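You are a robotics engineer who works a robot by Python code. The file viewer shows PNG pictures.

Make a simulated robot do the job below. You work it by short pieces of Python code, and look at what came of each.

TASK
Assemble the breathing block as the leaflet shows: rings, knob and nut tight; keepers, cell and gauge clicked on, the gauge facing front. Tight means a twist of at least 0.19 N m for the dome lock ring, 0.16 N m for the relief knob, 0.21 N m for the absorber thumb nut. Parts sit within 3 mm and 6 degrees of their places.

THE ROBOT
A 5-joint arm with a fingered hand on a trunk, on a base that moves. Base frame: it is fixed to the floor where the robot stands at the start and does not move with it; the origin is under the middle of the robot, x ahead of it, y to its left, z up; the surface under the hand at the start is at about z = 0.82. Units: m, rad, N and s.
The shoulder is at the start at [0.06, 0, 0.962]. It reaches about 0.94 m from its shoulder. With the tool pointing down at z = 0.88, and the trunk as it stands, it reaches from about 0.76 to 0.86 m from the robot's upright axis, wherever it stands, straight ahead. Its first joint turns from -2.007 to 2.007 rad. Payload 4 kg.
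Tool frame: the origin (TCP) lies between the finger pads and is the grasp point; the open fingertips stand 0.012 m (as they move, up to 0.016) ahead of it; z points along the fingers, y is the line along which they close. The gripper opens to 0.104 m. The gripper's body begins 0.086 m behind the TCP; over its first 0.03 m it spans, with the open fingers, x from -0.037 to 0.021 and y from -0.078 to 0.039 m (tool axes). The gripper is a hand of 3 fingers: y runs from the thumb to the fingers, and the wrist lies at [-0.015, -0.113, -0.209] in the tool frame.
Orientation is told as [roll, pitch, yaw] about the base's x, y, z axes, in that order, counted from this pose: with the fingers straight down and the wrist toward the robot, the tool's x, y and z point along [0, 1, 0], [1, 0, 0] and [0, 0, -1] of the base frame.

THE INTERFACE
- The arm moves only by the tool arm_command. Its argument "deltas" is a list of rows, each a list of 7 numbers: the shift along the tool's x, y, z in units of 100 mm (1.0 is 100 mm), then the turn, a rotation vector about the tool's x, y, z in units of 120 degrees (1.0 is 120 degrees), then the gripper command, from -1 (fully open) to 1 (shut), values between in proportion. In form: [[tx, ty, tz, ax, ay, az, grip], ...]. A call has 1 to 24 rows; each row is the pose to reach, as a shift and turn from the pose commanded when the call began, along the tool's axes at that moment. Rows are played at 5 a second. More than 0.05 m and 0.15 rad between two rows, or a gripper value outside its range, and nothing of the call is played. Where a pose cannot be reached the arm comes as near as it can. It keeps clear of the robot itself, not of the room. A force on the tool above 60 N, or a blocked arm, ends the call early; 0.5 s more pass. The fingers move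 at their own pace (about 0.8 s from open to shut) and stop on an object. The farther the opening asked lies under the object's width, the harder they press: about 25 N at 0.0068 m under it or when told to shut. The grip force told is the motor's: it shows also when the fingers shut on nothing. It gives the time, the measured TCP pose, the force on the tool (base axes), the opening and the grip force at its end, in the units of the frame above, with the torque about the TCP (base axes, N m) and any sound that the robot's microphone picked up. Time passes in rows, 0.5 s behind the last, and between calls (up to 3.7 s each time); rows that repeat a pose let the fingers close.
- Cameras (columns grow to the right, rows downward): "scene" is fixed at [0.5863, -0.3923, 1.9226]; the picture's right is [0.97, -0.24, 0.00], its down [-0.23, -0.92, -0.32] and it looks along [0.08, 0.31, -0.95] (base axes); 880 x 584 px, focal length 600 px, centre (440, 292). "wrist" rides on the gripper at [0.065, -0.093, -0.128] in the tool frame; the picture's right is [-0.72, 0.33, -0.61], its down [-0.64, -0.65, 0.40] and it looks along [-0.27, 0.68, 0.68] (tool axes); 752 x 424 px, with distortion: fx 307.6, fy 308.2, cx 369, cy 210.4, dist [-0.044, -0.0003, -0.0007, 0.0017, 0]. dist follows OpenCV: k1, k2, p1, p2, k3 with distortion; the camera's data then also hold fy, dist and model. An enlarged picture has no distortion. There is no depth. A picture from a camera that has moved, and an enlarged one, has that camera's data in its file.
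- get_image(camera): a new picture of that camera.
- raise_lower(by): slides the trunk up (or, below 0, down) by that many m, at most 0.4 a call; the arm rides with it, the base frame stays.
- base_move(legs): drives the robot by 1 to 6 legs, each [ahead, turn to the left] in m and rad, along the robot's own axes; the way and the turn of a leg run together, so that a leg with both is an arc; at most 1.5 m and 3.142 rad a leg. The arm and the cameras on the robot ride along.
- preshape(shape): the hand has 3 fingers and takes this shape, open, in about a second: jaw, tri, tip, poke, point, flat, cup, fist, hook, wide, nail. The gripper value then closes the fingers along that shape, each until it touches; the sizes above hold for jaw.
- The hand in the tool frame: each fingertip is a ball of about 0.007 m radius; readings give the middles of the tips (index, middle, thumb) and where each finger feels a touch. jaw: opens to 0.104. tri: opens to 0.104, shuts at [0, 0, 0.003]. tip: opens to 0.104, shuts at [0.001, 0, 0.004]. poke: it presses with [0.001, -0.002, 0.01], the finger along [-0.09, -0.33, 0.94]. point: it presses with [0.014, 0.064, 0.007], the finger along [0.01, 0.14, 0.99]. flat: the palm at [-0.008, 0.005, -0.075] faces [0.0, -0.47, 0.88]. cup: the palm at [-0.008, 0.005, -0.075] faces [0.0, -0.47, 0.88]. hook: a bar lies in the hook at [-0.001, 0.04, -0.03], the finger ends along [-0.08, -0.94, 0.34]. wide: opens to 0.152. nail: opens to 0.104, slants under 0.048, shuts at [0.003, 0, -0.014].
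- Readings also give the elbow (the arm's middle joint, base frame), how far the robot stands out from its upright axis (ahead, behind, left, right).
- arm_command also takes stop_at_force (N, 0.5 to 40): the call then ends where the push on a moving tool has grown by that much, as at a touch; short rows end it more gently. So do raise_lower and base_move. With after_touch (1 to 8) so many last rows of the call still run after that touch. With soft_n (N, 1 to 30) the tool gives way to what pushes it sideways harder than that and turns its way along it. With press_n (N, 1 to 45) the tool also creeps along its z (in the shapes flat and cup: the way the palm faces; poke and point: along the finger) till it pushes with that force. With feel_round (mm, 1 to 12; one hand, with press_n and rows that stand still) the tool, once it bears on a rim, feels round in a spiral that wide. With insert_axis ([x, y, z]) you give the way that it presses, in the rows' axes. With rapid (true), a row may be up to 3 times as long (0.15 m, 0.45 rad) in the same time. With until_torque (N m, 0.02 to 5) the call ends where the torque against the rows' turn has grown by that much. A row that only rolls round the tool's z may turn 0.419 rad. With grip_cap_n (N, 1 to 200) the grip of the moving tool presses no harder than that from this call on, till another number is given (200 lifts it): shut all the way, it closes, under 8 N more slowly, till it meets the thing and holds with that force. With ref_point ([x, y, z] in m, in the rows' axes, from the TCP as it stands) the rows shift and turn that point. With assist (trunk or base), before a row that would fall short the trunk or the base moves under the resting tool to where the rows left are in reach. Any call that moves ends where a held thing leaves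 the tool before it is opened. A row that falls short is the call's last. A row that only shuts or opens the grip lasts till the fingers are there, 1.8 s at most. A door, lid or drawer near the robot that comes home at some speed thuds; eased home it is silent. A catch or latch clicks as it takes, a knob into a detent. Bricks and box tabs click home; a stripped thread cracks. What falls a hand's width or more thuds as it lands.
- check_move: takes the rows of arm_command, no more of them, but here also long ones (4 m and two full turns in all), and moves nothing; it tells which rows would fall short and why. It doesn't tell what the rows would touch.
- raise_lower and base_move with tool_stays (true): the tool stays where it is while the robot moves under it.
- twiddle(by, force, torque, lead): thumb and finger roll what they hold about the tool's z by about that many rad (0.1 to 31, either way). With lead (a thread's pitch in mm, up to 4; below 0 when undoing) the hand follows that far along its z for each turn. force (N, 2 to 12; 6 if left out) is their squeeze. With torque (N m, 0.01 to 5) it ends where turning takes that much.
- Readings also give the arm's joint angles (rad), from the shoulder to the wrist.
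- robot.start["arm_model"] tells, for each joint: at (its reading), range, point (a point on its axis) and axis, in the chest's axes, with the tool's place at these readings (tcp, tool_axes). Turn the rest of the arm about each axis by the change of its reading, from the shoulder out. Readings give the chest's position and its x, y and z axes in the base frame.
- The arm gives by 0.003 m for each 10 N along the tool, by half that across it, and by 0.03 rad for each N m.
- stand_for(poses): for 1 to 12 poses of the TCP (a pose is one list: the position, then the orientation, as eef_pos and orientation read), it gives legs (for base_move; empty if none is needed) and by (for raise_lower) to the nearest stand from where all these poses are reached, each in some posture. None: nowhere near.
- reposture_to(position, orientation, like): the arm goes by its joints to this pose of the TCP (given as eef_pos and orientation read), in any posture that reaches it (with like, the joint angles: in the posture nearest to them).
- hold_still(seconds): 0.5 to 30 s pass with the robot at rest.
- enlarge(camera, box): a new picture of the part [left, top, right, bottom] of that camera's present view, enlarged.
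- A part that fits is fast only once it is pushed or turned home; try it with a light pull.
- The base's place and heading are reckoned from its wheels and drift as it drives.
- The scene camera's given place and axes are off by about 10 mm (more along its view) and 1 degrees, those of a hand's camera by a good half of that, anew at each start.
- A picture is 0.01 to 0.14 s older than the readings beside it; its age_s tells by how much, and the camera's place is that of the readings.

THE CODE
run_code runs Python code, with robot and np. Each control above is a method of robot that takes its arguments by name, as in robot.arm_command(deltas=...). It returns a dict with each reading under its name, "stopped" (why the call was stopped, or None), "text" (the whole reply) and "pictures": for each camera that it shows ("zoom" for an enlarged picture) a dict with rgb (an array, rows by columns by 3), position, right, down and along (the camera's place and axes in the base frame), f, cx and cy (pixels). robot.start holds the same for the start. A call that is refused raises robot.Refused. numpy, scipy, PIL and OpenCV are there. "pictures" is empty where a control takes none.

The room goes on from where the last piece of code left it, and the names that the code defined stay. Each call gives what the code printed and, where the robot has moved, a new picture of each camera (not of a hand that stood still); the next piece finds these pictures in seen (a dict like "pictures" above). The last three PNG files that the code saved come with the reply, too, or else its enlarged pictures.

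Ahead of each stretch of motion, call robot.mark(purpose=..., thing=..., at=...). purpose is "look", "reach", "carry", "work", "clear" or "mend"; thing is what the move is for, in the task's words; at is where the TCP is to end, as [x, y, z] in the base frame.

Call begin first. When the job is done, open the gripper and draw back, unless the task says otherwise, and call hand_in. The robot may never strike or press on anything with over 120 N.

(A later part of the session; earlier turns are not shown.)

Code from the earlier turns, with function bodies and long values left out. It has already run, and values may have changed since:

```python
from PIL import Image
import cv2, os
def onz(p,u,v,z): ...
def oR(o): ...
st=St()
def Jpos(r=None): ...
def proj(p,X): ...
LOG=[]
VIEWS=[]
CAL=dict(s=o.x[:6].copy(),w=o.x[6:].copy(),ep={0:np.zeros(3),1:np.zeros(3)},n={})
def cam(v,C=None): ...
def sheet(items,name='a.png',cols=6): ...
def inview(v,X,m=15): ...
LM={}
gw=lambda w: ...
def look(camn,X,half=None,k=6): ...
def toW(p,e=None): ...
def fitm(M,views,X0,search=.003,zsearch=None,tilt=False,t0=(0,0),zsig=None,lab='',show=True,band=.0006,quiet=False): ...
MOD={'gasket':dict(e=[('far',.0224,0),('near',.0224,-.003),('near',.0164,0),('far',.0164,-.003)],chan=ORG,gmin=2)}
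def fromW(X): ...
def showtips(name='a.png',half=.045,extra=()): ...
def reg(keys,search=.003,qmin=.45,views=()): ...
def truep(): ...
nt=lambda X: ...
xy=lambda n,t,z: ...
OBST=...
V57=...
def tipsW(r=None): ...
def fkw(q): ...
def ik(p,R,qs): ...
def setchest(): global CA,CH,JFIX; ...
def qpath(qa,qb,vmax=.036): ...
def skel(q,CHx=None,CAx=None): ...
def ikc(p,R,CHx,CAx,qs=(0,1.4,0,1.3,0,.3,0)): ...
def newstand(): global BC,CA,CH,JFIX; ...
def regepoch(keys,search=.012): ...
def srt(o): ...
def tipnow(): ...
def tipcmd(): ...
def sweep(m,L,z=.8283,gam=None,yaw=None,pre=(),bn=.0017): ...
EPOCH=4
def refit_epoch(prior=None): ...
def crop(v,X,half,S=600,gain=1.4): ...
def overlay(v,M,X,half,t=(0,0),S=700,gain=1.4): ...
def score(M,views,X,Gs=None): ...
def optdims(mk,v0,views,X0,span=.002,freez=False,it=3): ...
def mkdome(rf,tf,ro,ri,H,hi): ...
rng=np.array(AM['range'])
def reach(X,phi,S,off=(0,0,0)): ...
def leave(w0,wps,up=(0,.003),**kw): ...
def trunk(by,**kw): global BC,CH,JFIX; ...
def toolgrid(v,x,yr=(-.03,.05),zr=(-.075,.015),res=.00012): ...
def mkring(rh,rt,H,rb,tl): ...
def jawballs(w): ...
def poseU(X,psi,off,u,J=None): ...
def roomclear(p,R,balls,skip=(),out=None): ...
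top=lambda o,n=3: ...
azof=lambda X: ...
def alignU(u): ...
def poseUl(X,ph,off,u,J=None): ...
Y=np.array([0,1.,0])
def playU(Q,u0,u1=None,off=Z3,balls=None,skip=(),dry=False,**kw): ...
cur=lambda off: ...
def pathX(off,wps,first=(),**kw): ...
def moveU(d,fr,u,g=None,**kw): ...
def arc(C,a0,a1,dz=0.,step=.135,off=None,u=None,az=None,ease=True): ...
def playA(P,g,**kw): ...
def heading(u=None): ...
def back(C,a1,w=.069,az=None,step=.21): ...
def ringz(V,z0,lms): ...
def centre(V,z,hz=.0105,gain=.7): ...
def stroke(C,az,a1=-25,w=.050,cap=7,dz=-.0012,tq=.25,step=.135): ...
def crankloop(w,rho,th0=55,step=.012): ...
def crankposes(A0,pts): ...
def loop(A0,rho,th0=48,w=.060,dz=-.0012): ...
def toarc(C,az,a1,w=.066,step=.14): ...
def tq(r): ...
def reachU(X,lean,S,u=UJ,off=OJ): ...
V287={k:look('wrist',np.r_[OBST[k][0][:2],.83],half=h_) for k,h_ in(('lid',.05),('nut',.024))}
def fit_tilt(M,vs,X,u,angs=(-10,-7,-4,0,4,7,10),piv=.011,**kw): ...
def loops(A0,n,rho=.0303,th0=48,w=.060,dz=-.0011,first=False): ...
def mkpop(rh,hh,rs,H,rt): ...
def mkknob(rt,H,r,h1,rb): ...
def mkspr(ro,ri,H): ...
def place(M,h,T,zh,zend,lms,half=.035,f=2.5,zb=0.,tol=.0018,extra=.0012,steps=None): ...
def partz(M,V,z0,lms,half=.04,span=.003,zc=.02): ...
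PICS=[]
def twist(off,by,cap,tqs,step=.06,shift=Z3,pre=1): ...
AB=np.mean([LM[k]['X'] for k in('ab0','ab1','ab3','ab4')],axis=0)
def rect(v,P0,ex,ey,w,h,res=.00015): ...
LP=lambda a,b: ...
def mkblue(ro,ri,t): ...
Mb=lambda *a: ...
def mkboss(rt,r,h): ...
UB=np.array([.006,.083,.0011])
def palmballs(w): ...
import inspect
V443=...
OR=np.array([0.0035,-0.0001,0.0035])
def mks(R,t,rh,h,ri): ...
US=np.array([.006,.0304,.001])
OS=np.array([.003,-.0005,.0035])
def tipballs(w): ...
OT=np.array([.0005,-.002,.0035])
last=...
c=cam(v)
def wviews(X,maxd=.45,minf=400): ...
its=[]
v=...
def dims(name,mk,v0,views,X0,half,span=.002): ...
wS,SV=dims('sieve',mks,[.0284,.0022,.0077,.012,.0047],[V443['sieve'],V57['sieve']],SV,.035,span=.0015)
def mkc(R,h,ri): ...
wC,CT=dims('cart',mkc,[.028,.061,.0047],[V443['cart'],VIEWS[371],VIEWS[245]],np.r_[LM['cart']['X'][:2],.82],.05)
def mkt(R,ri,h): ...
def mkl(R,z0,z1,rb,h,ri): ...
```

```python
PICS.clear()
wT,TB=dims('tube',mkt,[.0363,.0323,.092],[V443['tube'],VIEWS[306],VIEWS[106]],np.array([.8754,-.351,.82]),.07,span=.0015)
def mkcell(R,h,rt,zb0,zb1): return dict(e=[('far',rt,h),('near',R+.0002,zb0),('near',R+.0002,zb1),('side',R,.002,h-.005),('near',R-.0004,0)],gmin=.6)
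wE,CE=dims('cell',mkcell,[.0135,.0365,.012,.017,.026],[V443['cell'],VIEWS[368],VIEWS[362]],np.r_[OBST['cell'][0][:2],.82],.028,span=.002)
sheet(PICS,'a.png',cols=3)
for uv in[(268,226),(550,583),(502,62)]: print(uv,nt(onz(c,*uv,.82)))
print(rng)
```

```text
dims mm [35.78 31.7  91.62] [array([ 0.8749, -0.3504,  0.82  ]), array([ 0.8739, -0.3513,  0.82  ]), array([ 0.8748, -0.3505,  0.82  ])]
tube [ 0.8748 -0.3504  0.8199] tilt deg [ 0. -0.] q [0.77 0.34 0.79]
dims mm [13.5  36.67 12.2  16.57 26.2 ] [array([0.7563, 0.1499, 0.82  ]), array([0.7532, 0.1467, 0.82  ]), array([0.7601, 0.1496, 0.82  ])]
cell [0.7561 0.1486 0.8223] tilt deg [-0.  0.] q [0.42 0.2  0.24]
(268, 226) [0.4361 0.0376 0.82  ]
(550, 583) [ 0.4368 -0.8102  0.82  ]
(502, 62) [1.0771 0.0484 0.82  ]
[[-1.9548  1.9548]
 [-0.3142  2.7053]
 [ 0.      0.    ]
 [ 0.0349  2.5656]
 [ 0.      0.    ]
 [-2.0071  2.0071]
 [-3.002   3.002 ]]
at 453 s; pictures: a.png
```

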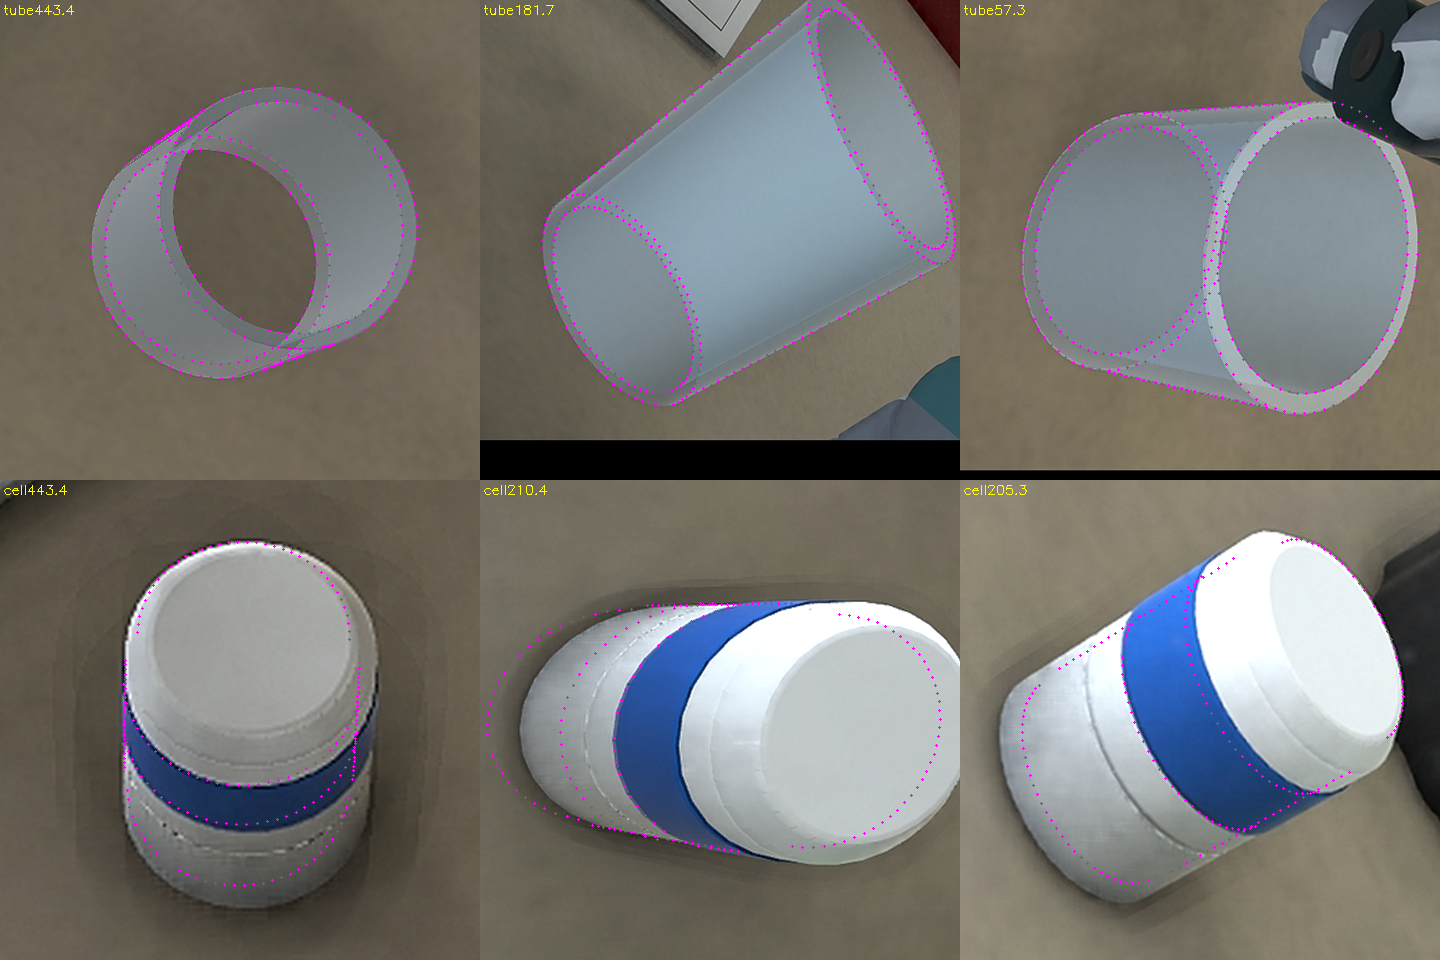

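```python
OBST['tube']=(TB.copy(),.036,.912); OBST['cart']=(CT.copy(),.0292,.8812)
def poseAz(X,azn,lean,off,u,dist=.5):
    a=np.radians(azn+23.75); J=np.array(X)-dist*np.array([np.cos(a),np.sin(a),0]); J[2]=1.3
    p,R,psi=poseUl(fromW(X),np.radians(lean),off,u,J=fromW(J)); return p,R,psi
def table(X,azs,leans,off,u,balls,skip=()):
    print('az\\lean',leans)
    for az in azs:
        s=''
        for l in leans:
            p,R,_=poseAz(X,az,l,off,u); t_=top(roomclear(p,R,balls,skip),1)[0]; s+=f'{t_[0]*1e3:4.0f} {t_[1][:5]:5s}{t_[2][:4]:4s}|'
        print(f'{az:4d}',s)
azs=[-80,-70,-60,-50,-40,-30,-20,0,20,30,40,50,60]
print('jaw pick'); table(SV+[0,0,.0100],azs,[-45,-36,-28,-20,-12,-4],OS,US,palmballs(.026),('sieve','table'))
print('tip pick'); table(SV+[0,0,.0100],azs,[-45,-20,0,10,20,28,36,45],OT,Y,tipballs(.026),('sieve','table'))
print('jaw place'); table(np.r_[AB[:2],.890],azs,[-45,-36,-28,-20],OS,US,[b for b in palmballs(.015) if 'tip' not in b[0]],('boss',))
print('tip place'); table(np.r_[AB[:2],.890],azs,[-45,10,20,28,36,45],OT,Y,[b for b in tipballs(.015) if b[0] not in('itip','ttip')],('boss',))
```

```text
jaw pick
az\lean [-45, -36, -28, -20, -12, -4]
 -80   25 gaugemtip|  22 gaugemtip|  20 gaugemtip|  17 gaugem3  |   9 gaugem3  |   6 gaugem3  |
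 -70   19 blockt3  |  20 blockt3  |  21 blockt3  |  20 gaugemtip|  12 gaugem3  |   5 gaugem3  |
 -60    5 blockcam |  12 blockt3  |  13 blockt3  |  15 blockt3  |  15 gaugem3  |   6 gaugem3  |
 -50  -24 blockcam |  -2 blockcam |   6 blockt3  |   8 blockt3  |  10 blockt3  |   9 gaugem3  |
 -40  -24 blockcam | -14 gportcam |  -1 blockt3  |   2 blockt3  |   4 blockt3  |   7 blockt3  |
 -30  -24 blockcam | -11 gportcam |  -7 blockt3  |  -4 blockt3  |  -1 blockt3  |  -2 rod  blk |
 -20  -24 blockcam | -14 blockt3  | -11 blockt3  |  -8 blockt3  | -12 rod  blk | -17 rod  blk |
   0  -24 blockcam | -26 rod  ring| -34 rod  blk | -42 rod  blk | -36 rod  blk | -29 rod  blk |
  20  -24 blockcam | -20 rod  ring| -19 rod  blk | -18 rod  blk | -11 rod  blk |  -5 blockt3  |
  30  -24 blockcam | -14 blockt3  | -11 blockt3  |  -8 blockt3  |  -6 blockt3  |  -4 blockt3  |
  40  -12 blockt3  |  -9 blockt3  |  -7 blockt3  |  -5 blockt3  |  -2 blockt3  |  -5 rod  cam |
  50   -5 blockt4  |  -3 blockt3  |  -2 blockt3  |   0 blockt3  |   2 blockt3  |   3 blockt3  |
  60  -11 gauget3  | -11 gauget4  |  -9 gauget4  |  -5 gauget4  |  -2 gauget3  |  -0 gauget3  |
tip pick
az\lean [-45, -20, 0, 10, 20, 28, 36, 45]
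 -80   19 leafli3  |  18 gaugempip|   2 gaugempip|   4 gaugei3  |  -4 blockmpip| -10 blockmpip| -12 blockmpip| -12 blockmpip|
 -70   21 leafli3  |  24 gaugempip|   1 gaugempip|   3 gaugempip|  -0 blockmpip|  -7 blockmpip| -12 blockmpip| -12 blockmpip|
 -60    0 blockcam |  19 blockt3  |   3 gaugempip|  -0 gaugempip|   3 gaugei3  |  -4 blockmpip| -10 blockmpip| -14 boss mcp2|
 -50  -15 blockcam |  12 blockt3  |   6 gaugempip|  -2 gaugempip|   1 gaugempip|   1 blockmpip|  -6 blockmpip| -12 blockmpip|
 -40  -19 gportcam |   7 blockt3  |  11 blockt3  |  -1 gaugempip|  -4 gaugempip|   0 gaugempip|  -1 blockmpip| -11 boss pr4 |
 -30  -15 blockcam |   2 blockt3  |  -2 rod  blk | -11 rod  blk | -13 rod  blk | -12 rod  ring|  -6 rod  ring| -15 relieblk |
 -20  -15 blockcam |  -2 blockt3  | -14 rod  blk | -26 rod  blk | -32 rod  blk | -30 rod  ring| -24 rod  ring| -12 rod  ring|
   0  -17 rod  ring| -29 rod  blk | -20 rod  blk | -25 rod  blk | -28 rod  blk | -23 rod  blk | -16 rod  ring| -15 blockt3  |
  20  -27 rod  ring| -20 rod  blk |  -2 blockt3  |  -3 blockt3  |  -7 blockt3  | -12 gaugemcp2| -15 blockt3  | -20 rod  cam |
  30  -15 blockcam |  -5 rod  blk |  -5 rod  cam |  -3 rod  cam |  -6 blockt3  | -12 rod  cam | -20 rod  cam | -18 gaugep1  |
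  40   -9 blockt3  |  -1 blockt3  | -16 rod  cam | -22 rod  cam | -19 rod  cam | -16 rod  cam | -11 blockt3  | -18 gaugep1  |
  50   -4 blockt3  |   3 blockt3  |  -5 rod  cam | -15 rod  cam | -10 rod  cam |  -4 blockt3  | -11 gaugepr0 | -18 gaugep1  |
  60  -10 gauget4  |   0 gauget3  |   4 gauget3  |   3 gauget4  |  -3 gauget4  |  -8 gauget4  | -15 gauget4  | -20 gauget4  |
jaw place
az\lean [-45, -36, -28, -20]
 -80    6 rod  m2  |   6 rod  m2  |   7 rod  m2  |  -4 rod  pr4 |
 -70    6 rod  m2  |   6 rod  m2  |   7 rod  m2  |  -4 rod  pr4 |
 -60   -7 v2   cam |   6 rod  m2  |   7 rod  m2  |  -4 rod  pr4 |
 -50  -24 v2   cam |  -1 v2   cam |   7 rod  m2  |  -4 rod  pr4 |
 -40  -15 v2   cam |  -1 v2   cam |   7 rod  m2  |  -4 rod  pr4 |
 -30    4 reliet4  |   6 rod  m2  |   7 rod  m2  |  -4 rod  pr4 |
 -20    6 rod  m2  |   6 rod  m2  |   7 rod  m2  |  -4 rod  pr4 |
   0    6 rod  m2  |   6 rod  m2  |   7 rod  m2  |  -4 rod  pr4 |
  20    6 rod  m2  |   6 rod  m2  |   7 rod  m2  |  -4 rod  pr4 |
  30    6 rod  m2  |   6 rod  m2  |   7 rod  m2  |  -4 rod  pr4 |
  40    6 rod  m2  |   6 rod  m2  |   7 rod  m2  |  -4 rod  pr4 |
  50    6 rod  m2  |   6 rod  m2  |   7 rod  m2  |  -4 rod  pr4 |
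  60    6 rod  m2  |   6 rod  m2  |   7 rod  m2  |  -4 rod  pr4 |
tip place
az\lean [-45, 10, 20, 28, 36, 45]
 -80    5 rod  mtip|  -9 rod  p1  |   7 rod  t2  |   8 rod  t2  |   9 rod  t2  |  10 reliepr2 |
 -70    5 rod  mtip|  -9 rod  p1  |   7 rod  t2  |   8 rod  t2  |   9 rod  t2  |   9 reliepr0 |
 -60   -8 v2   cam |  -9 rod  p1  |   7 rod  t2  |   8 rod  t2  |   9 rod  t2  |   9 reliepr0 |
 -50  -12 v2   cam |  -9 rod  p1  |   7 rod  t2  |   8 rod  t2  |   9 rod  t2  |   9 reliet4  |
 -40   -4 v2   cam |  -9 rod  p1  |   7 rod  t2  |   8 rod  t2  |   9 rod  t2  |   9 reliet4  |
 -30    5 rod  mtip|  -9 rod  p1  |   7 rod  t2  |   8 rod  t2  |   9 rod  t2  |  10 rod  t2  |
 -20    5 rod  mtip|  -9 rod  p1  |   7 rod  t2  |   8 rod  t2  |   9 rod  t2  |  10 rod  t2  |
   0    5 rod  mtip|  -9 rod  p1  |   7 rod  t2  |   8 rod  t2  |   9 rod  t2  |  10 rod  t2  |
  20    5 rod  mtip|  -9 rod  p1  |   7 rod  t2  |   8 rod  t2  |   9 rod  t2  |  10 rod  t2  |
  30    5 rod  mtip|  -9 rod  p1  |   7 rod  t2  |   8 rod  t2  |   9 rod  t2  |  10 rod  t2  |
  40    5 rod  mtip|  -9 rod  p1  |   7 rod  t2  |   8 rod  t2  |   9 rod  t2  |  10 rod  t2  |
  50    5 rod  mtip|  -9 rod  p1  |   7 rod  t2  |   8 rod  t2  |   9 rod  t2  |  10 rod  t2  |
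  60    5 rod  mtip|  -9 rod  p1  |   7 rod  t2  |   8 rod  t2  |   9 rod  t2  |  10 rod  t2  |
at 453 s; pictures: none, as the robot has not moved
```

```python
D=[(r_['t'],r_['finger_gap'],r_['fingertips']) for r_ in LOG if r_.get('shape')=='jaw' and not r_.get('touch') and 'fingertips' in r_]
for d_ in sorted(D,key=lambda x:x[1])[::3]: print(d_)
def sweeppose(X,lean,w,adv):
    "pose with the final pinch centre adv beyond X along the pinch line"
    p,R,psi=poseUl(fromW(X),np.radians(lean),OS,US); e=R@US; e[2]=0; e/=np.linalg.norm(e); p,R,psi=poseUl(fromW(X)+adv*e,np.radians(lean),OS,US); return p,R,e
for lean in(-24,-28,-32):
    for adv in(.012,.016,.020,.024,.028):
        w=2*(adv+.0078+.003); p,R,e=sweeppose(SV+[0,0,.0105],lean,w,adv)
        print(lean,adv,'w',round(w,3),'open',top(roomclear(p+[0,0,.003],R,palmballs(w),('sieve','table')),4),'shut',top(roomclear(p,R,palmballs(.0156),('sieve','table')),3))
```

```text
(252.1, 0.0657, [[0.006, 0.0404, 0.0036], [-0.0115, 0.0395, 0.0029], [0.0002, -0.0422, 0.0029]])
(238.8, 0.0671, [[0.0065, 0.0412, 0.0043], [-0.0114, 0.0399, 0.0032], [-0.0003, -0.0426, 0.0035]])
(232.1, 0.0686, [[0.0059, 0.0407, 0.0036], [-0.0115, 0.042, 0.0037], [-0.0001, -0.0425, 0.0029]])
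(217.3, 0.0757, [[0.0061, 0.0425, 0.0038], [-0.0107, 0.0436, 0.0037], [0.0005, -0.0437, 0.0027]])
(335.8, 0.1011, [[0.0073, 0.0569, 0.0022], [-0.011, 0.0593, 0.004], [-0.0004, -0.0588, 0.0017]])
(11.6, 0.1037, [[0.0056, 0.0581, 0.0026], [-0.0109, 0.0594, 0.0044], [0.0005, -0.0592, 0.0025]])
-24 0.012 w 0.046 open [(-0.0, 'block', 't3'), (0.007, 'rod', 'blk'), (0.014, 'gport', 'cam'), (0.018, 'leaflet', 'itip')] shut [(0.006, 'block', 't3'), (0.007, 'rod', 'blk'), (0.011, 'gport', 'cam')]
-24 0.016 w 0.054 open [(0.002, 'block', 't3'), (0.009, 'rod', 'blk'), (0.012, 'leaflet', 'itip'), (0.014, 'gport', 'cam')] shut [(0.009, 'rod', 'blk'), (0.01, 'block', 't3'), (0.011, 'gport', 'cam')]
-24 0.02 w 0.062 open [(0.004, 'block', 't3'), (0.005, 'leaflet', 'itip'), (0.011, 'rod', 'blk'), (0.014, 'gport', 'cam')] shut [(0.011, 'rod', 'blk'), (0.012, 'gport', 'cam'), (0.014, 'block', 't3')]
-24 0.024 w 0.07 open [(-0.002, 'leaflet', 'itip'), (0.006, 'block', 't3'), (0.013, 'rod', 'blk'), (0.015, 'gport', 'cam')] shut [(0.012, 'gport', 'cam'), (0.013, 'rod', 'blk'), (0.017, 'block', 't3')]
-24 0.028 w 0.078 open [(-0.006, 'leaflet', 'itip'), (0.008, 'block', 't3'), (0.015, 'gport', 'cam'), (0.015, 'rod', 'blk')] shut [(0.013, 'gport', 'cam'), (0.015, 'rod', 'blk'), (0.016, 'leaflet', 'itip')]
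-28 0.012 w 0.046 open [(-0.002, 'block', 't3'), (0.006, 'gport', 'cam'), (0.011, 'rod', 'blk'), (0.019, 'leaflet', 'itip')] shut [(0.004, 'block', 't3'), (0.004, 'gport', 'cam'), (0.011, 'rod', 'blk')]
-28 0.016 w 0.054 open [(-0.0, 'block', 't3'), (0.005, 'gport', 'cam'), (0.012, 'leaflet', 'itip'), (0.012, 'rod', 'blk')] shut [(0.003, 'gport', 'cam'), (0.008, 'block', 't3'), (0.012, 'rod', 'blk')]
-28 0.02 w 0.062 open [(0.002, 'block', 't3'), (0.005, 'gport', 'cam'), (0.006, 'leaflet', 'itip'), (0.014, 'rod', 'blk')] shut [(0.002, 'gport', 'cam'), (0.011, 'block', 't4'), (0.014, 'rod', 'blk')]
-28 0.024 w 0.07 open [(-0.001, 'leaflet', 'itip'), (0.004, 'block', 't3'), (0.005, 'gport', 'cam'), (0.016, 'rod', 'blk')] shut [(0.002, 'gport', 'cam'), (0.013, 'block', 't4'), (0.016, 'rod', 'blk')]
-28 0.028 w 0.078 open [(-0.007, 'leaflet', 'itip'), (0.005, 'gport', 'cam'), (0.006, 'block', 't3'), (0.018, 'rod', 'blk')] shut [(0.002, 'gport', 'cam'), (0.015, 'block', 't4'), (0.016, 'leaflet', 'itip')]
-32 0.012 w 0.046 open [(-0.004, 'block', 't3'), (0.001, 'gport', 'cam'), (0.015, 'rod', 'blk'), (0.019, 'leaflet', 'itip')] shut [(-0.001, 'gport', 'cam'), (0.003, 'block', 't3'), (0.015, 'rod', 'blk')]
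-32 0.016 w 0.054 open [(-0.002, 'block', 't3'), (-0.001, 'gport', 'cam'), (0.013, 'leaflet', 'itip'), (0.016, 'rod', 'blk')] shut [(-0.003, 'gport', 'cam'), (0.006, 'block', 't4'), (0.016, 'rod', 'blk')]
-32 0.02 w 0.062 open [(-0.002, 'gport', 'cam'), (0.0, 'block', 't3'), (0.007, 'leaflet', 'itip'), (0.017, 'rod', 'blk')] shut [(-0.004, 'gport', 'cam'), (0.006, 'block', 'cam'), (0.017, 'rod', 'blk')]
-32 0.024 w 0.07 open [(-0.003, 'gport', 'cam'), (0.0, 'leaflet', 'itip'), (0.002, 'block', 't3'), (0.019, 'rod', 'blk')] shut [(-0.006, 'gport', 'cam'), (0.006, 'block', 'cam'), (0.019, 'rod', 'blk')]
-32 0.028 w 0.078 open [(-0.006, 'leaflet', 'itip'), (-0.004, 'gport', 'cam'), (0.004, 'block', 't3'), (0.021, 'rod', 'blk')] shut [(-0.006, 'gport', 'cam'), (0.006, 'block', 'cam'), (0.017, 'leaflet', 'itip')]
at 453 s; pictures: none, as the robot has not moved
```

```python
def overballs(v,balls,S=900,half=.13,c0=(0,-.04,-.07)):
    r_=v['r']; n=CAL['n'].get(r_['t'],np.zeros(6)); R=oR(r_['orientation']); p=np.array(r_['eef_pos'])+n[:3]; e=CAL['ep'][v['epoch']]
    W=lambda c_:toW(p+R@np.array(c_),e)[0]; X=W(c0); c=cam(v); m=proj(c,X)[0]; k=S/2/(half*c['f']/((X-c['position'])@c['along']))
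    im=crop(v,X,half,S=S,gain=1.8)
    for nm,c_,rad in balls:
        Xb=W(c_); u=(proj(c,Xb)[0]-m)*k+S/2; rr=rad*c['f']/((Xb-c['position'])@c['along'])*k
        cv2.circle(im,(int(u[0]),int(u[1])),int(rr),(255,255,0),1); cv2.putText(im,nm,(int(u[0])-8,int(u[1])+4),0,.4,(255,0,255),1)
    return im
vh=look('scene',toW(st.pm+st.Rm@[0,-.04,-.07])[0],k=3)
Image.fromarray(overballs(vh,jawballs(.072),S=1100)).save('a.png')
c=[(i,v['t'],round(v['f']),v['r']['shape'],v['r']['finger_gap'],np.round(np.degrees(v['r']['orientation'][:2]))) for i,v in enumerate(VIEWS) if v['cam']=='scene' and v['f']<2500]
print(c)
```

```text
[(196, 107.4, 2111, 'tip', 0.0213, array([ 0., 24.])), (210, 121.8, 2400, 'tip', 0.0, array([-3., 24.])), (650, 453.1, 1800, 'jaw', 0.0694, array([-32.,  -3.]))]
at 453 s; pictures: a.png
```

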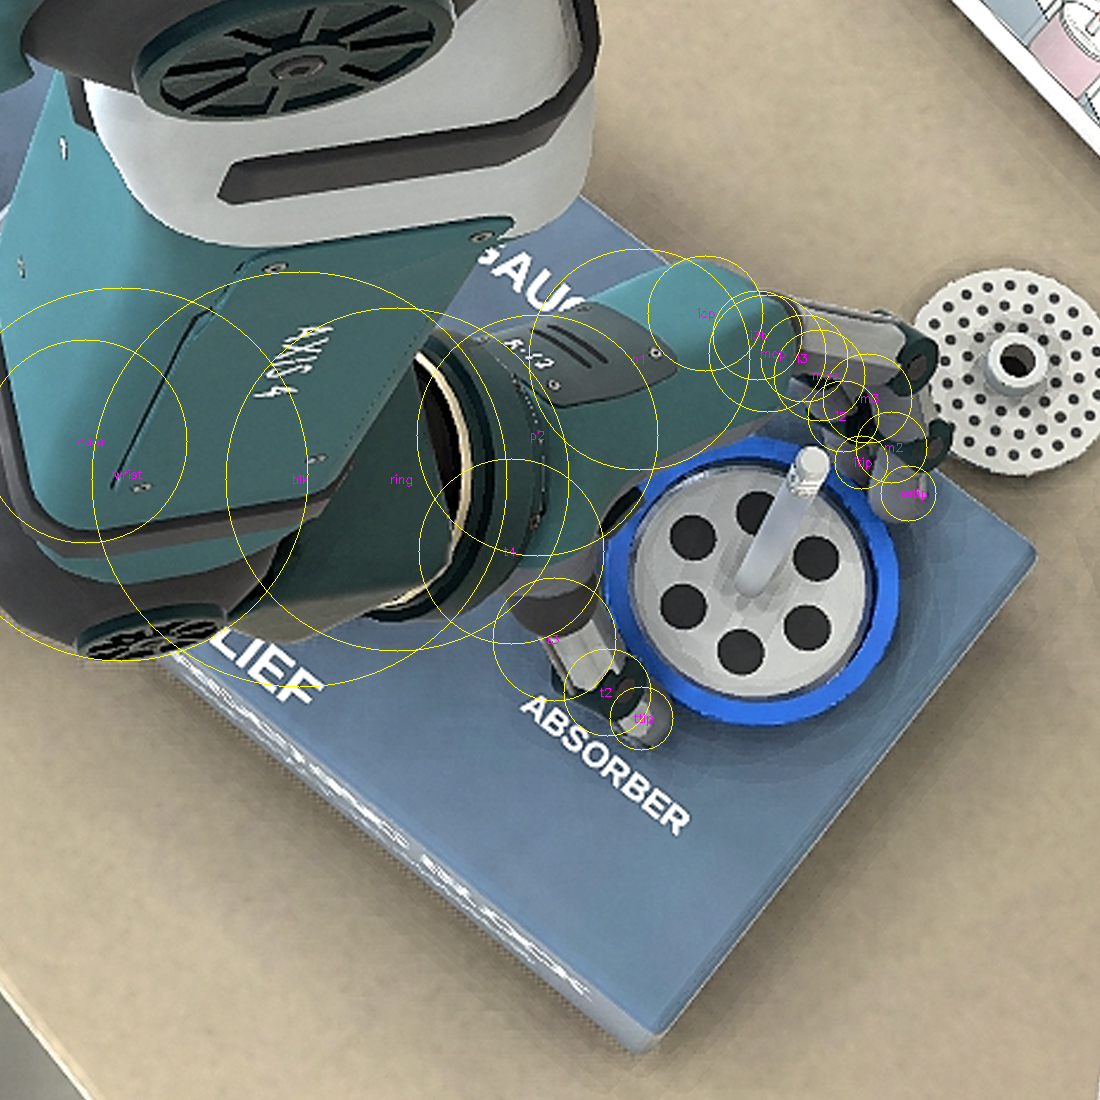

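```python
X0=cur(OR); robot.mark(purpose='clear',thing='blue seal ring',at=[float(x) for x in st.p+[0,0,.03]])
Q=[(X0+[-.0003,-.0003,z],st.phi,gw(w)) for z,w in((-.001,.070),(-.001,.088),(0,.088),(.004,.088),(.016,.088),(.03,.088))]
r=playU(Q,UB,off=OR,grip_cap_n=6)
PICS.clear(); reg(['ab0','ab1','ab2','ab3','ab4']); PICS.clear()
X=np.r_[AB[:2],.870]; vs=[look('scene',X),look('wrist',X,half=.05)]
Image.fromarray(np.hstack([overlay(v,MOD['blue'],X,.05) for v in vs]+[crop(vs[1],X,.05,S=700)])).save('a.png')
```

```text
t 455.4 p [0.7862, -0.1974, 0.9137] o [-0.562, -0.054, 0.539] F [1.2, 0.1, 0.4] T [0.0, -0.01, -0.04] gap 0.0867 gf 0.1 stop None {"joints allow a turn about the tool's z of": [0.0, 0.0]}
   read-cmd mm [-0.4 -0.7  0.3]
   touch None 
reg [ 0.5  0.7 -0.3  0.   0.1  0.2] [('ab0', np.float64(0.01)), ('ab1', np.float64(0.02)), ('ab2', np.float64(0.02)), ('ab3', np.float64(0.1)), ('ab4', np.float64(0.09))]
  true-cmd mm [ 0.1 -0.  -0. ]
at 455 s; pictures: scene, wrist
```

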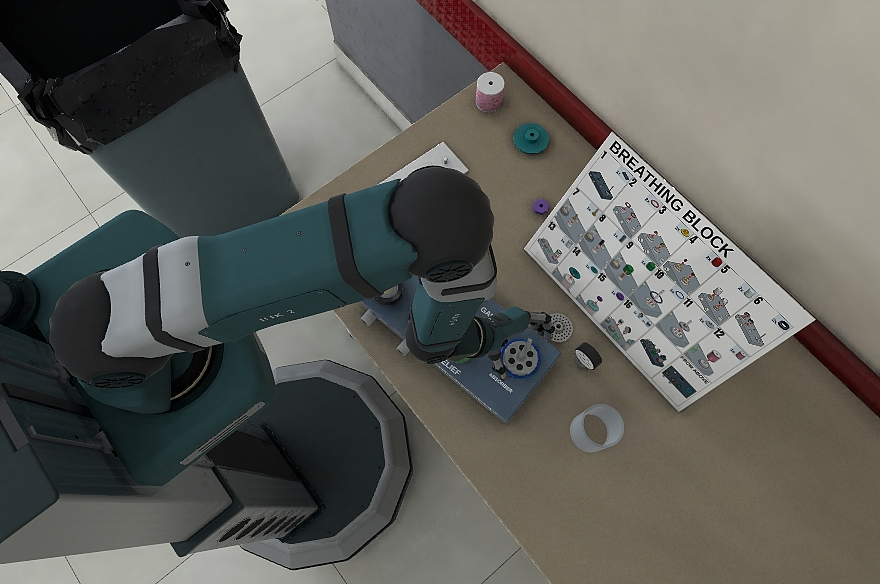

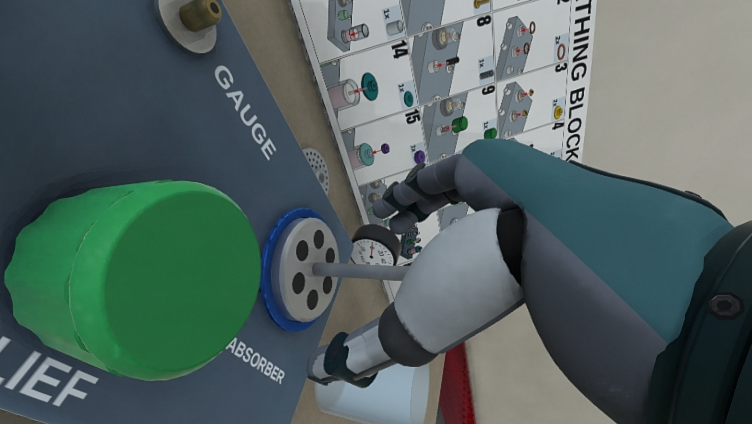

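```python
PICS.clear(); m=fitm(MOD['blue'],vs,X,search=.0015,tilt=True,lab='ring',show=False)
Image.fromarray(np.hstack([overlay(v,MOD['blue'],X,.05) for v in vs]+[crop(vs[1],X,.05,S=700)])).save('b.png')
vg455=look('wrist',OBST['gauge'][0],half=.04); vt455=look('wrist',TB+[0,0,.045],half=.07)
```

```text
ring [ 0.7857 -0.1981  0.8696] tilt deg [0.8 0.4] q [0.56 0.42]
at 455 s; pictures: none, as the robot has not moved
```

View b.png

```text
The path b.png is not an absolute path, it should start with `/`. Maybe you meant /b.png?
```

```python
Image.fromarray(np.hstack([overlay(v,MOD['blue'],X,.05,S=600) for v in vs]+[crop(vs[1],X,.05,S=600)])).save('a.png')
```

```text
at 455 s; pictures: a.png
```

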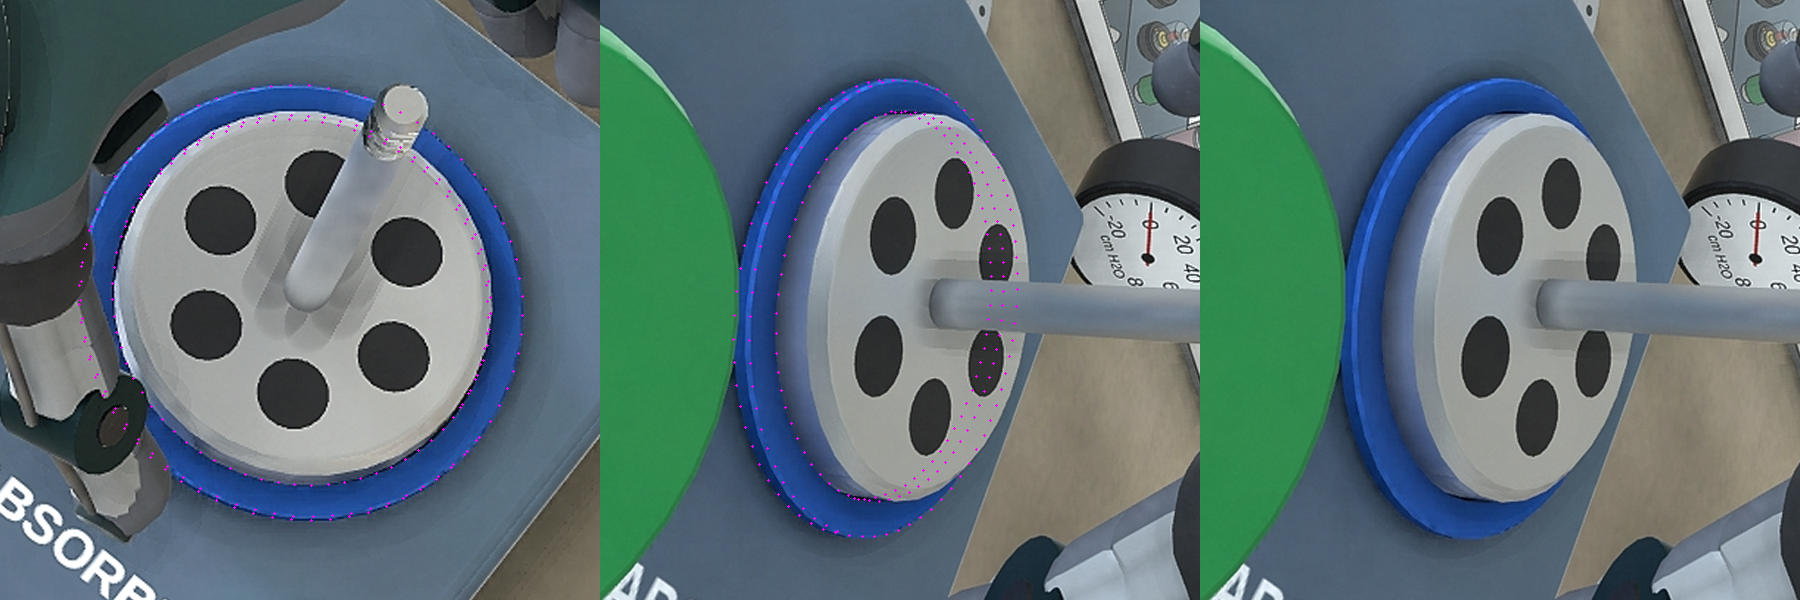

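```python
def jb(w):
    h=w/2; B=palmballs(w); B=[b for b in B if b[0] not in('t3','blk','ring')]
    B+=[('t3',(0,-h*.45-.033,-.045),.0135),('t23',(0,-h*.65-.024,-.03),.011),('ipip',(.007,h*.55+.033,-.04),.009),('mpip',(-.014,h*.55+.033,-.04),.009),('ring',(-.013,-.065,-.145),.036),('blk',(-.015,-.083,-.168),.042)]
    return B
OBST['boss']=(AB.copy(),.031,.880); OBST['blue']=(AB.copy(),.037,.873)
LS=-24; ADV=.018; WS=.058
pS,RS,eS=sweeppose(SV+[0,0,.0105],LS,WS,ADV); XS=pS+RS@OS
X0=cur(OS); left=np.array([-np.sin(np.radians(-4)),np.cos(np.radians(-4)),0])
wps=[(X0+left*.026+[.006,0,.008],-30,gw(.08)),(X0+left*.05+[.06,0,.002],-27,gw(.066)),(XS+[-.004,.0,.055],LS,gw(WS)),(XS+[0,0,.028],LS,gw(WS))]
Q=pathX(OS,wps,vmax=.022)
PR=playU(Q,UB,US,off=OS,balls=jb,dry=True)
for (X,ph,g),(p,R) in zip(Q,PR): print(np.round(nt(toW(X)[0]),3),round(np.degrees(ph)),top(roomclear(p,R,jb((1-g)/2*.104)),3))
print(top(roomclear(pS+[0,0,.0025],RS,jb(WS),('sieve','table')),5))
```

```text
10 rows, clear [(0.0, 'rod', 'ttip'), (0.014, 'block', 't2'), (0.016, 'sieve', 'ttip'), (0.021, 'boss', 'ttip')]
[ 0.645 -0.491  0.912] -31 [(0.02, 'rod', 'pr4'), (0.026, 'boss', 'ttip'), (0.031, 'blue', 'ttip')]
[ 0.66  -0.481  0.915] -30 [(0.015, 'rod', 'ttip'), (0.027, 'boss', 'ttip'), (0.034, 'blue', 'ttip')]
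[ 0.679 -0.478  0.915] -29 [(0.0, 'rod', 'ttip'), (0.027, 'boss', 'ttip'), (0.034, 'blue', 'ttip')]
[ 0.697 -0.478  0.913] -28 [(0.007, 'rod', 't2'), (0.025, 'boss', 'ttip'), (0.032, 'blue', 'ttip')]
[ 0.716 -0.479  0.908] -27 [(0.02, 'rod', 't2'), (0.021, 'boss', 'ttip'), (0.027, 'blue', 'ttip')]
[ 0.733 -0.482  0.901] -26 [(0.023, 'block', 'ttip'), (0.025, 'boss', 'ttip'), (0.026, 'blue', 'ttip')]
[ 0.749 -0.485  0.892] -25 [(0.017, 'block', 'ttip'), (0.03, 'rod', 'ring'), (0.032, 'blue', 'ttip')]
[ 0.761 -0.487  0.878] -24 [(0.019, 'block', 'ttip'), (0.026, 'rod', 'blk'), (0.033, 'leaflet', 'itip')]
[ 0.764 -0.488  0.865] -24 [(0.015, 'block', 't2'), (0.019, 'rod', 'blk'), (0.024, 'sieve', 'ttip')]
[ 0.765 -0.489  0.858] -24 [(0.014, 'block', 't2'), (0.016, 'rod', 'blk'), (0.016, 'sieve', 'ttip')]
[(0.006, 'block', 't3'), (0.008, 'leaflet', 'itip'), (0.013, 'rod', 'blk'), (0.014, 'gport', 'cam'), (0.028, 'blue', 't3')]
at 455 s; pictures: none, as the robot has not moved
```

```python
N=lambda n,t,z:fromW(xy(n,t,z))
wps=[(N(.648,-.462,.916),-30,gw(.08)),(N(.715,-.455,.916),-27,gw(.066)),(XS+[-.006,.004,.06],LS,gw(WS)),(XS+[0,0,.028],LS,gw(WS))]
Q=pathX(OS,wps,vmax=.022)
PR=playU(Q,UB,US,off=OS,balls=jb,dry=True); o={}
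for (X,ph,g),(p,R) in zip(Q,PR): print(np.round(nt(toW(X)[0]),3),round(np.degrees(ph)),top(roomclear(p,R,jb((1-g)/2*.104)),3)); roomclear(p,R,jb((1-g)/2*.104),(),o)
if top(o,1)[0][0]>.011:
    robot.mark(purpose='reach',thing='sieve',at=[float(x) for x in PR[-1][0]])
    r=playU(Q,UB,US,off=OS)
    PICS.clear(); reg(['gport','gfl','sieve','cellfl','cellport'])
    vs=[look('scene',SV),look('wrist',SV+[0,0,.005],half=.04)]
    m=fitm(MOD['sieve'],vs[1:],SV,search=.002,lab='sieve'); sheet(PICS,'b.png',cols=4); vv=showtips('a.png',half=.06); print(tipsW())
```

```text
11 rows, clear [(0.014, 'block', 't2'), (0.016, 'rod', 'blk'), (0.016, 'sieve', 'ttip'), (0.021, 'leaflet', 'itip')]
[ 0.641 -0.489  0.911] -31 [(0.022, 'rod', 'pr4'), (0.027, 'boss', 'ttip'), (0.031, 'blue', 'ttip')]
[ 0.649 -0.471  0.914] -30 [(0.028, 'boss', 'ttip'), (0.029, 'relief', 't23'), (0.03, 'rod', 'ttip')]
[ 0.665 -0.462  0.916] -29 [(0.021, 'rod', 'ttip'), (0.028, 'boss', 'ttip'), (0.035, 'blue', 'ttip')]
[ 0.684 -0.458  0.916] -28 [(0.018, 'rod', 'ttip'), (0.028, 'boss', 'ttip'), (0.035, 'blue', 'ttip')]
[ 0.703 -0.458  0.914] -27 [(0.026, 'rod', 'ttip'), (0.027, 'boss', 'ttip'), (0.034, 'blue', 'ttip')]
[ 0.722 -0.462  0.91 ] -26 [(0.028, 'boss', 'ttip'), (0.032, 'block', 'ttip'), (0.032, 'blue', 'ttip')]
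[ 0.738 -0.469  0.903] -25 [(0.025, 'block', 'ttip'), (0.033, 'blue', 'ttip'), (0.033, 'boss', 'ttip')]
[ 0.752 -0.478  0.893] -25 [(0.021, 'block', 'ttip'), (0.036, 'rod', 'ring'), (0.037, 'blue', 'ttip')]
[ 0.762 -0.485  0.878] -24 [(0.021, 'block', 'ttip'), (0.028, 'rod', 'blk'), (0.033, 'leaflet', 'itip')]
[ 0.764 -0.488  0.865] -24 [(0.015, 'block', 't2'), (0.019, 'rod', 'blk'), (0.024, 'leaflet', 'itip')]
[ 0.765 -0.489  0.858] -24 [(0.014, 'block', 't2'), (0.016, 'rod', 'blk'), (0.016, 'sieve', 'ttip')]
t 458.1 p [0.8973, -0.1389, 0.8624] o [-0.407, -0.109, 0.484] F [0.5, 0.5, 0.5] T [-0.01, 0.01, -0.05] gap 0.0585 gf 0.0 stop None {"joints allow a turn about the tool's z of": [0.0, 0.0]}
   read-cmd mm [-0.8 -1.5 -0.3]
   touch None 
reg [ 0.9 -0.4  0.4 -0.1 -0.   0. ] [('sieve', np.float64(0.02))]
  true-cmd mm [ 0.1 -1.9  0. ]
sieve [ 0.8828 -0.1499  0.8198] tilt deg [0. 0.] q [0.65]
[[ 0.9292 -0.1234  0.8606]
 [ 0.9355 -0.1359  0.8676]
 [ 0.8666 -0.1605  0.8553]]
at 458 s; pictures: scene, wrist, b.png, a.png
```

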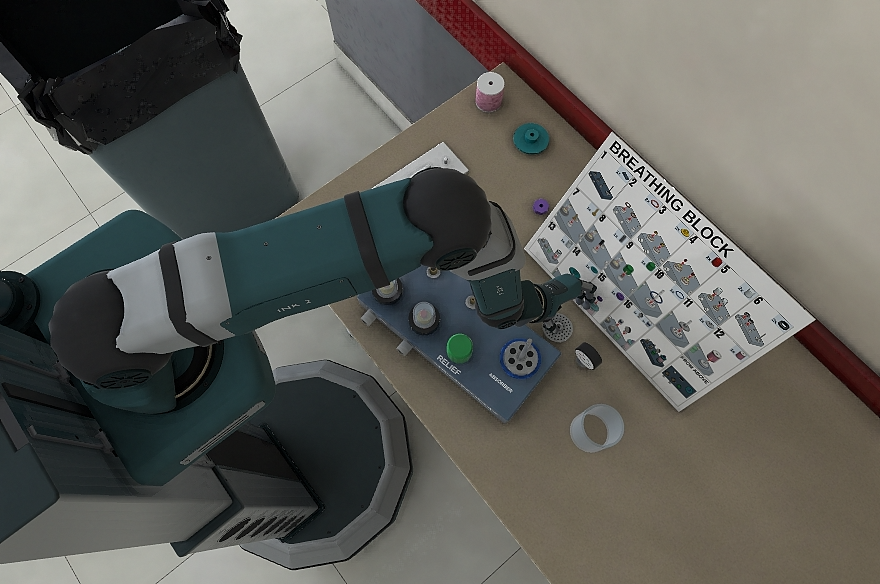

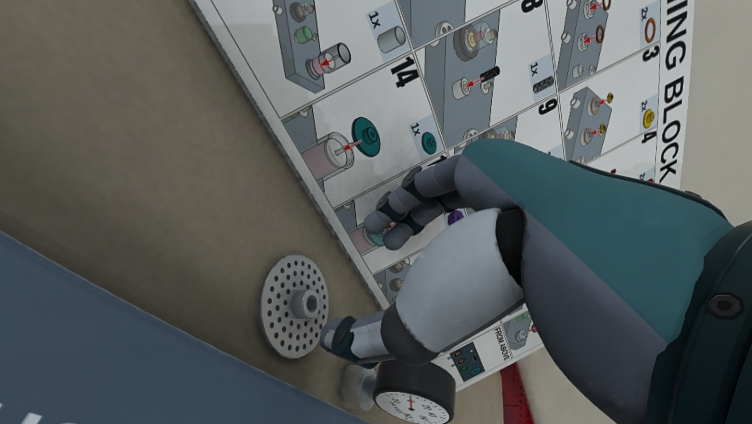

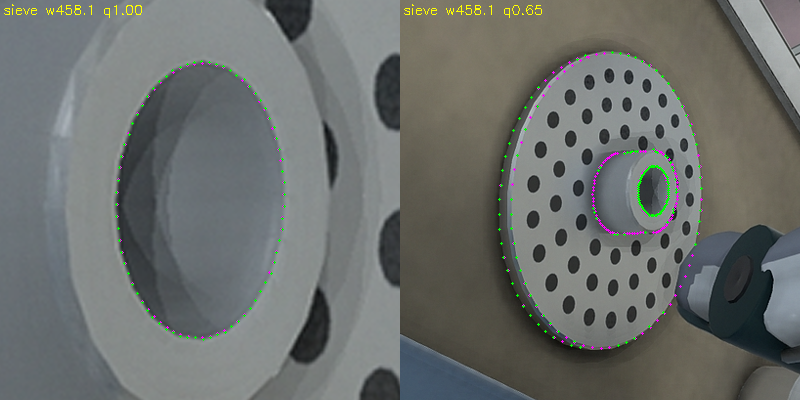

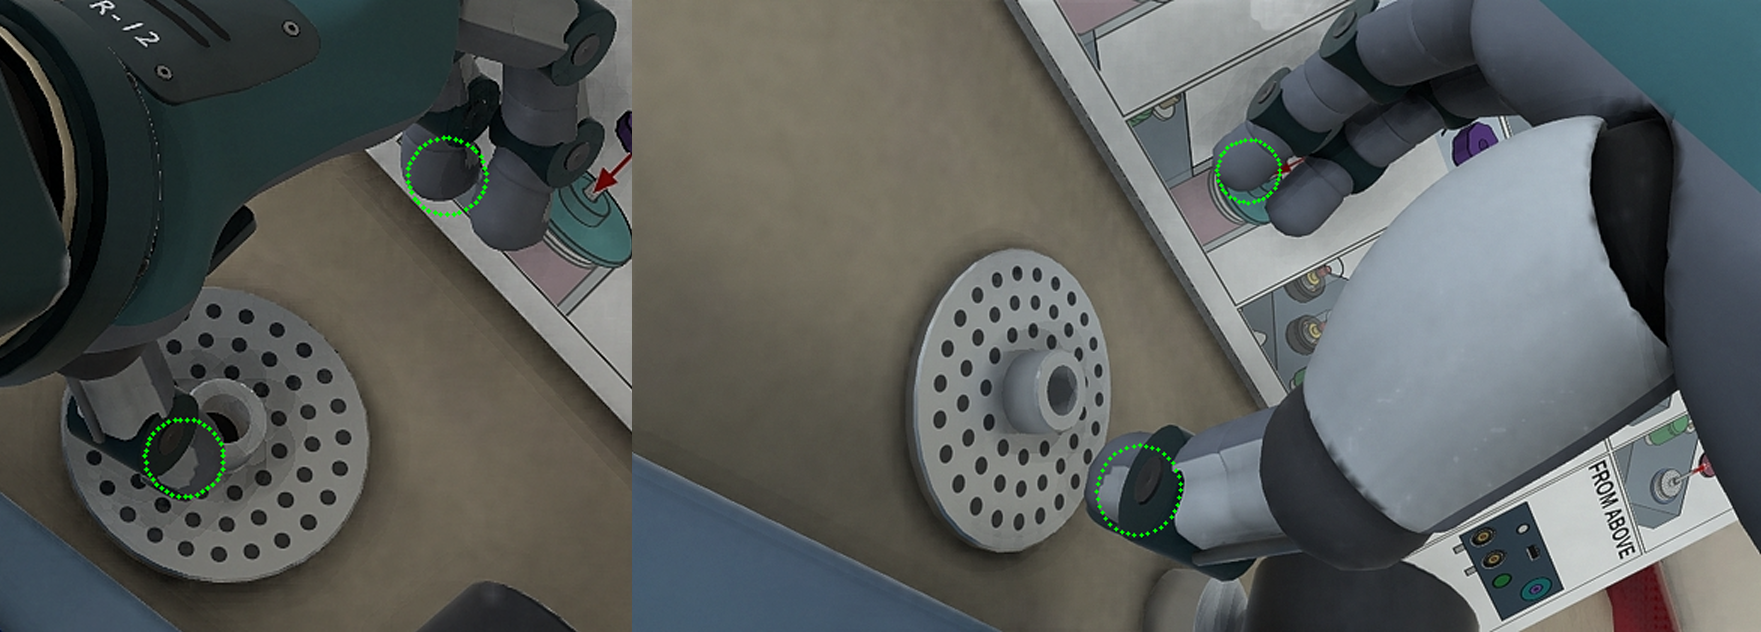

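```python
vg458=look('wrist',OBST['gauge'][0]-[0,0,.012],half=.045); vg458s=look('scene',OBST['gauge'][0])
T=tipsW(); dz=T[2][2]-.8312; X0=cur(OS)
robot.mark(purpose='reach',thing='sieve',at=[float(x) for x in st.p-[0,0,dz]])
Q=[(X0+[0,0,-dz*b],st.phi,st.g) for b in(.2,.5,.78,.94,1)]
r=playU(Q,US,off=OS,stop_at_force=2.5)
PICS.clear(); reg(['sieve']); vv=showtips('a.png',half=.05); T=tipsW(); print(T,'hub - thumb mm',(SV-T[2])*1e3,st.Rm.T@(fromW(SV+[0,0,.0095])-truep()))
```

```text
t 460.0 p [0.8981, -0.1389, 0.8393] o [-0.41, -0.109, 0.485] F [0.0, 0.1, 1.1] T [-0.03, 0.02, -0.03] gap 0.0585 gf 0.0 stop stopped in row 5: the force on the tool changed by as much as was asked; the commanded pose now lies on the row's line, as far along as the tool got {'touch': [None, None, [0.004, -0.0426, 0.0117]], "joints allow a turn about the tool's z of": [0.0, 0.0], 'stopped in row 5': "the force on the tool changed by as much as was asked; the commanded pose now lies on the row's line, as far along as the tool got"}
   touch [None, None, [0.004, -0.0426, 0.0117]] 
reg [ 0.7  0.4  0.2 -0.   0.  -0. ] [('sieve', np.float64(0.02))]
  true-cmd mm [0.7 0.4 0.2]
[[ 0.9298 -0.1226  0.8373]
 [ 0.9361 -0.1351  0.8444]
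 [ 0.8672 -0.1597  0.8321]] hub - thumb mm [ 15.4973   9.9843 -12.333 ] [ 0.0033 -0.019   0.0075]
at 460 s; pictures: scene, wrist, a.png
```

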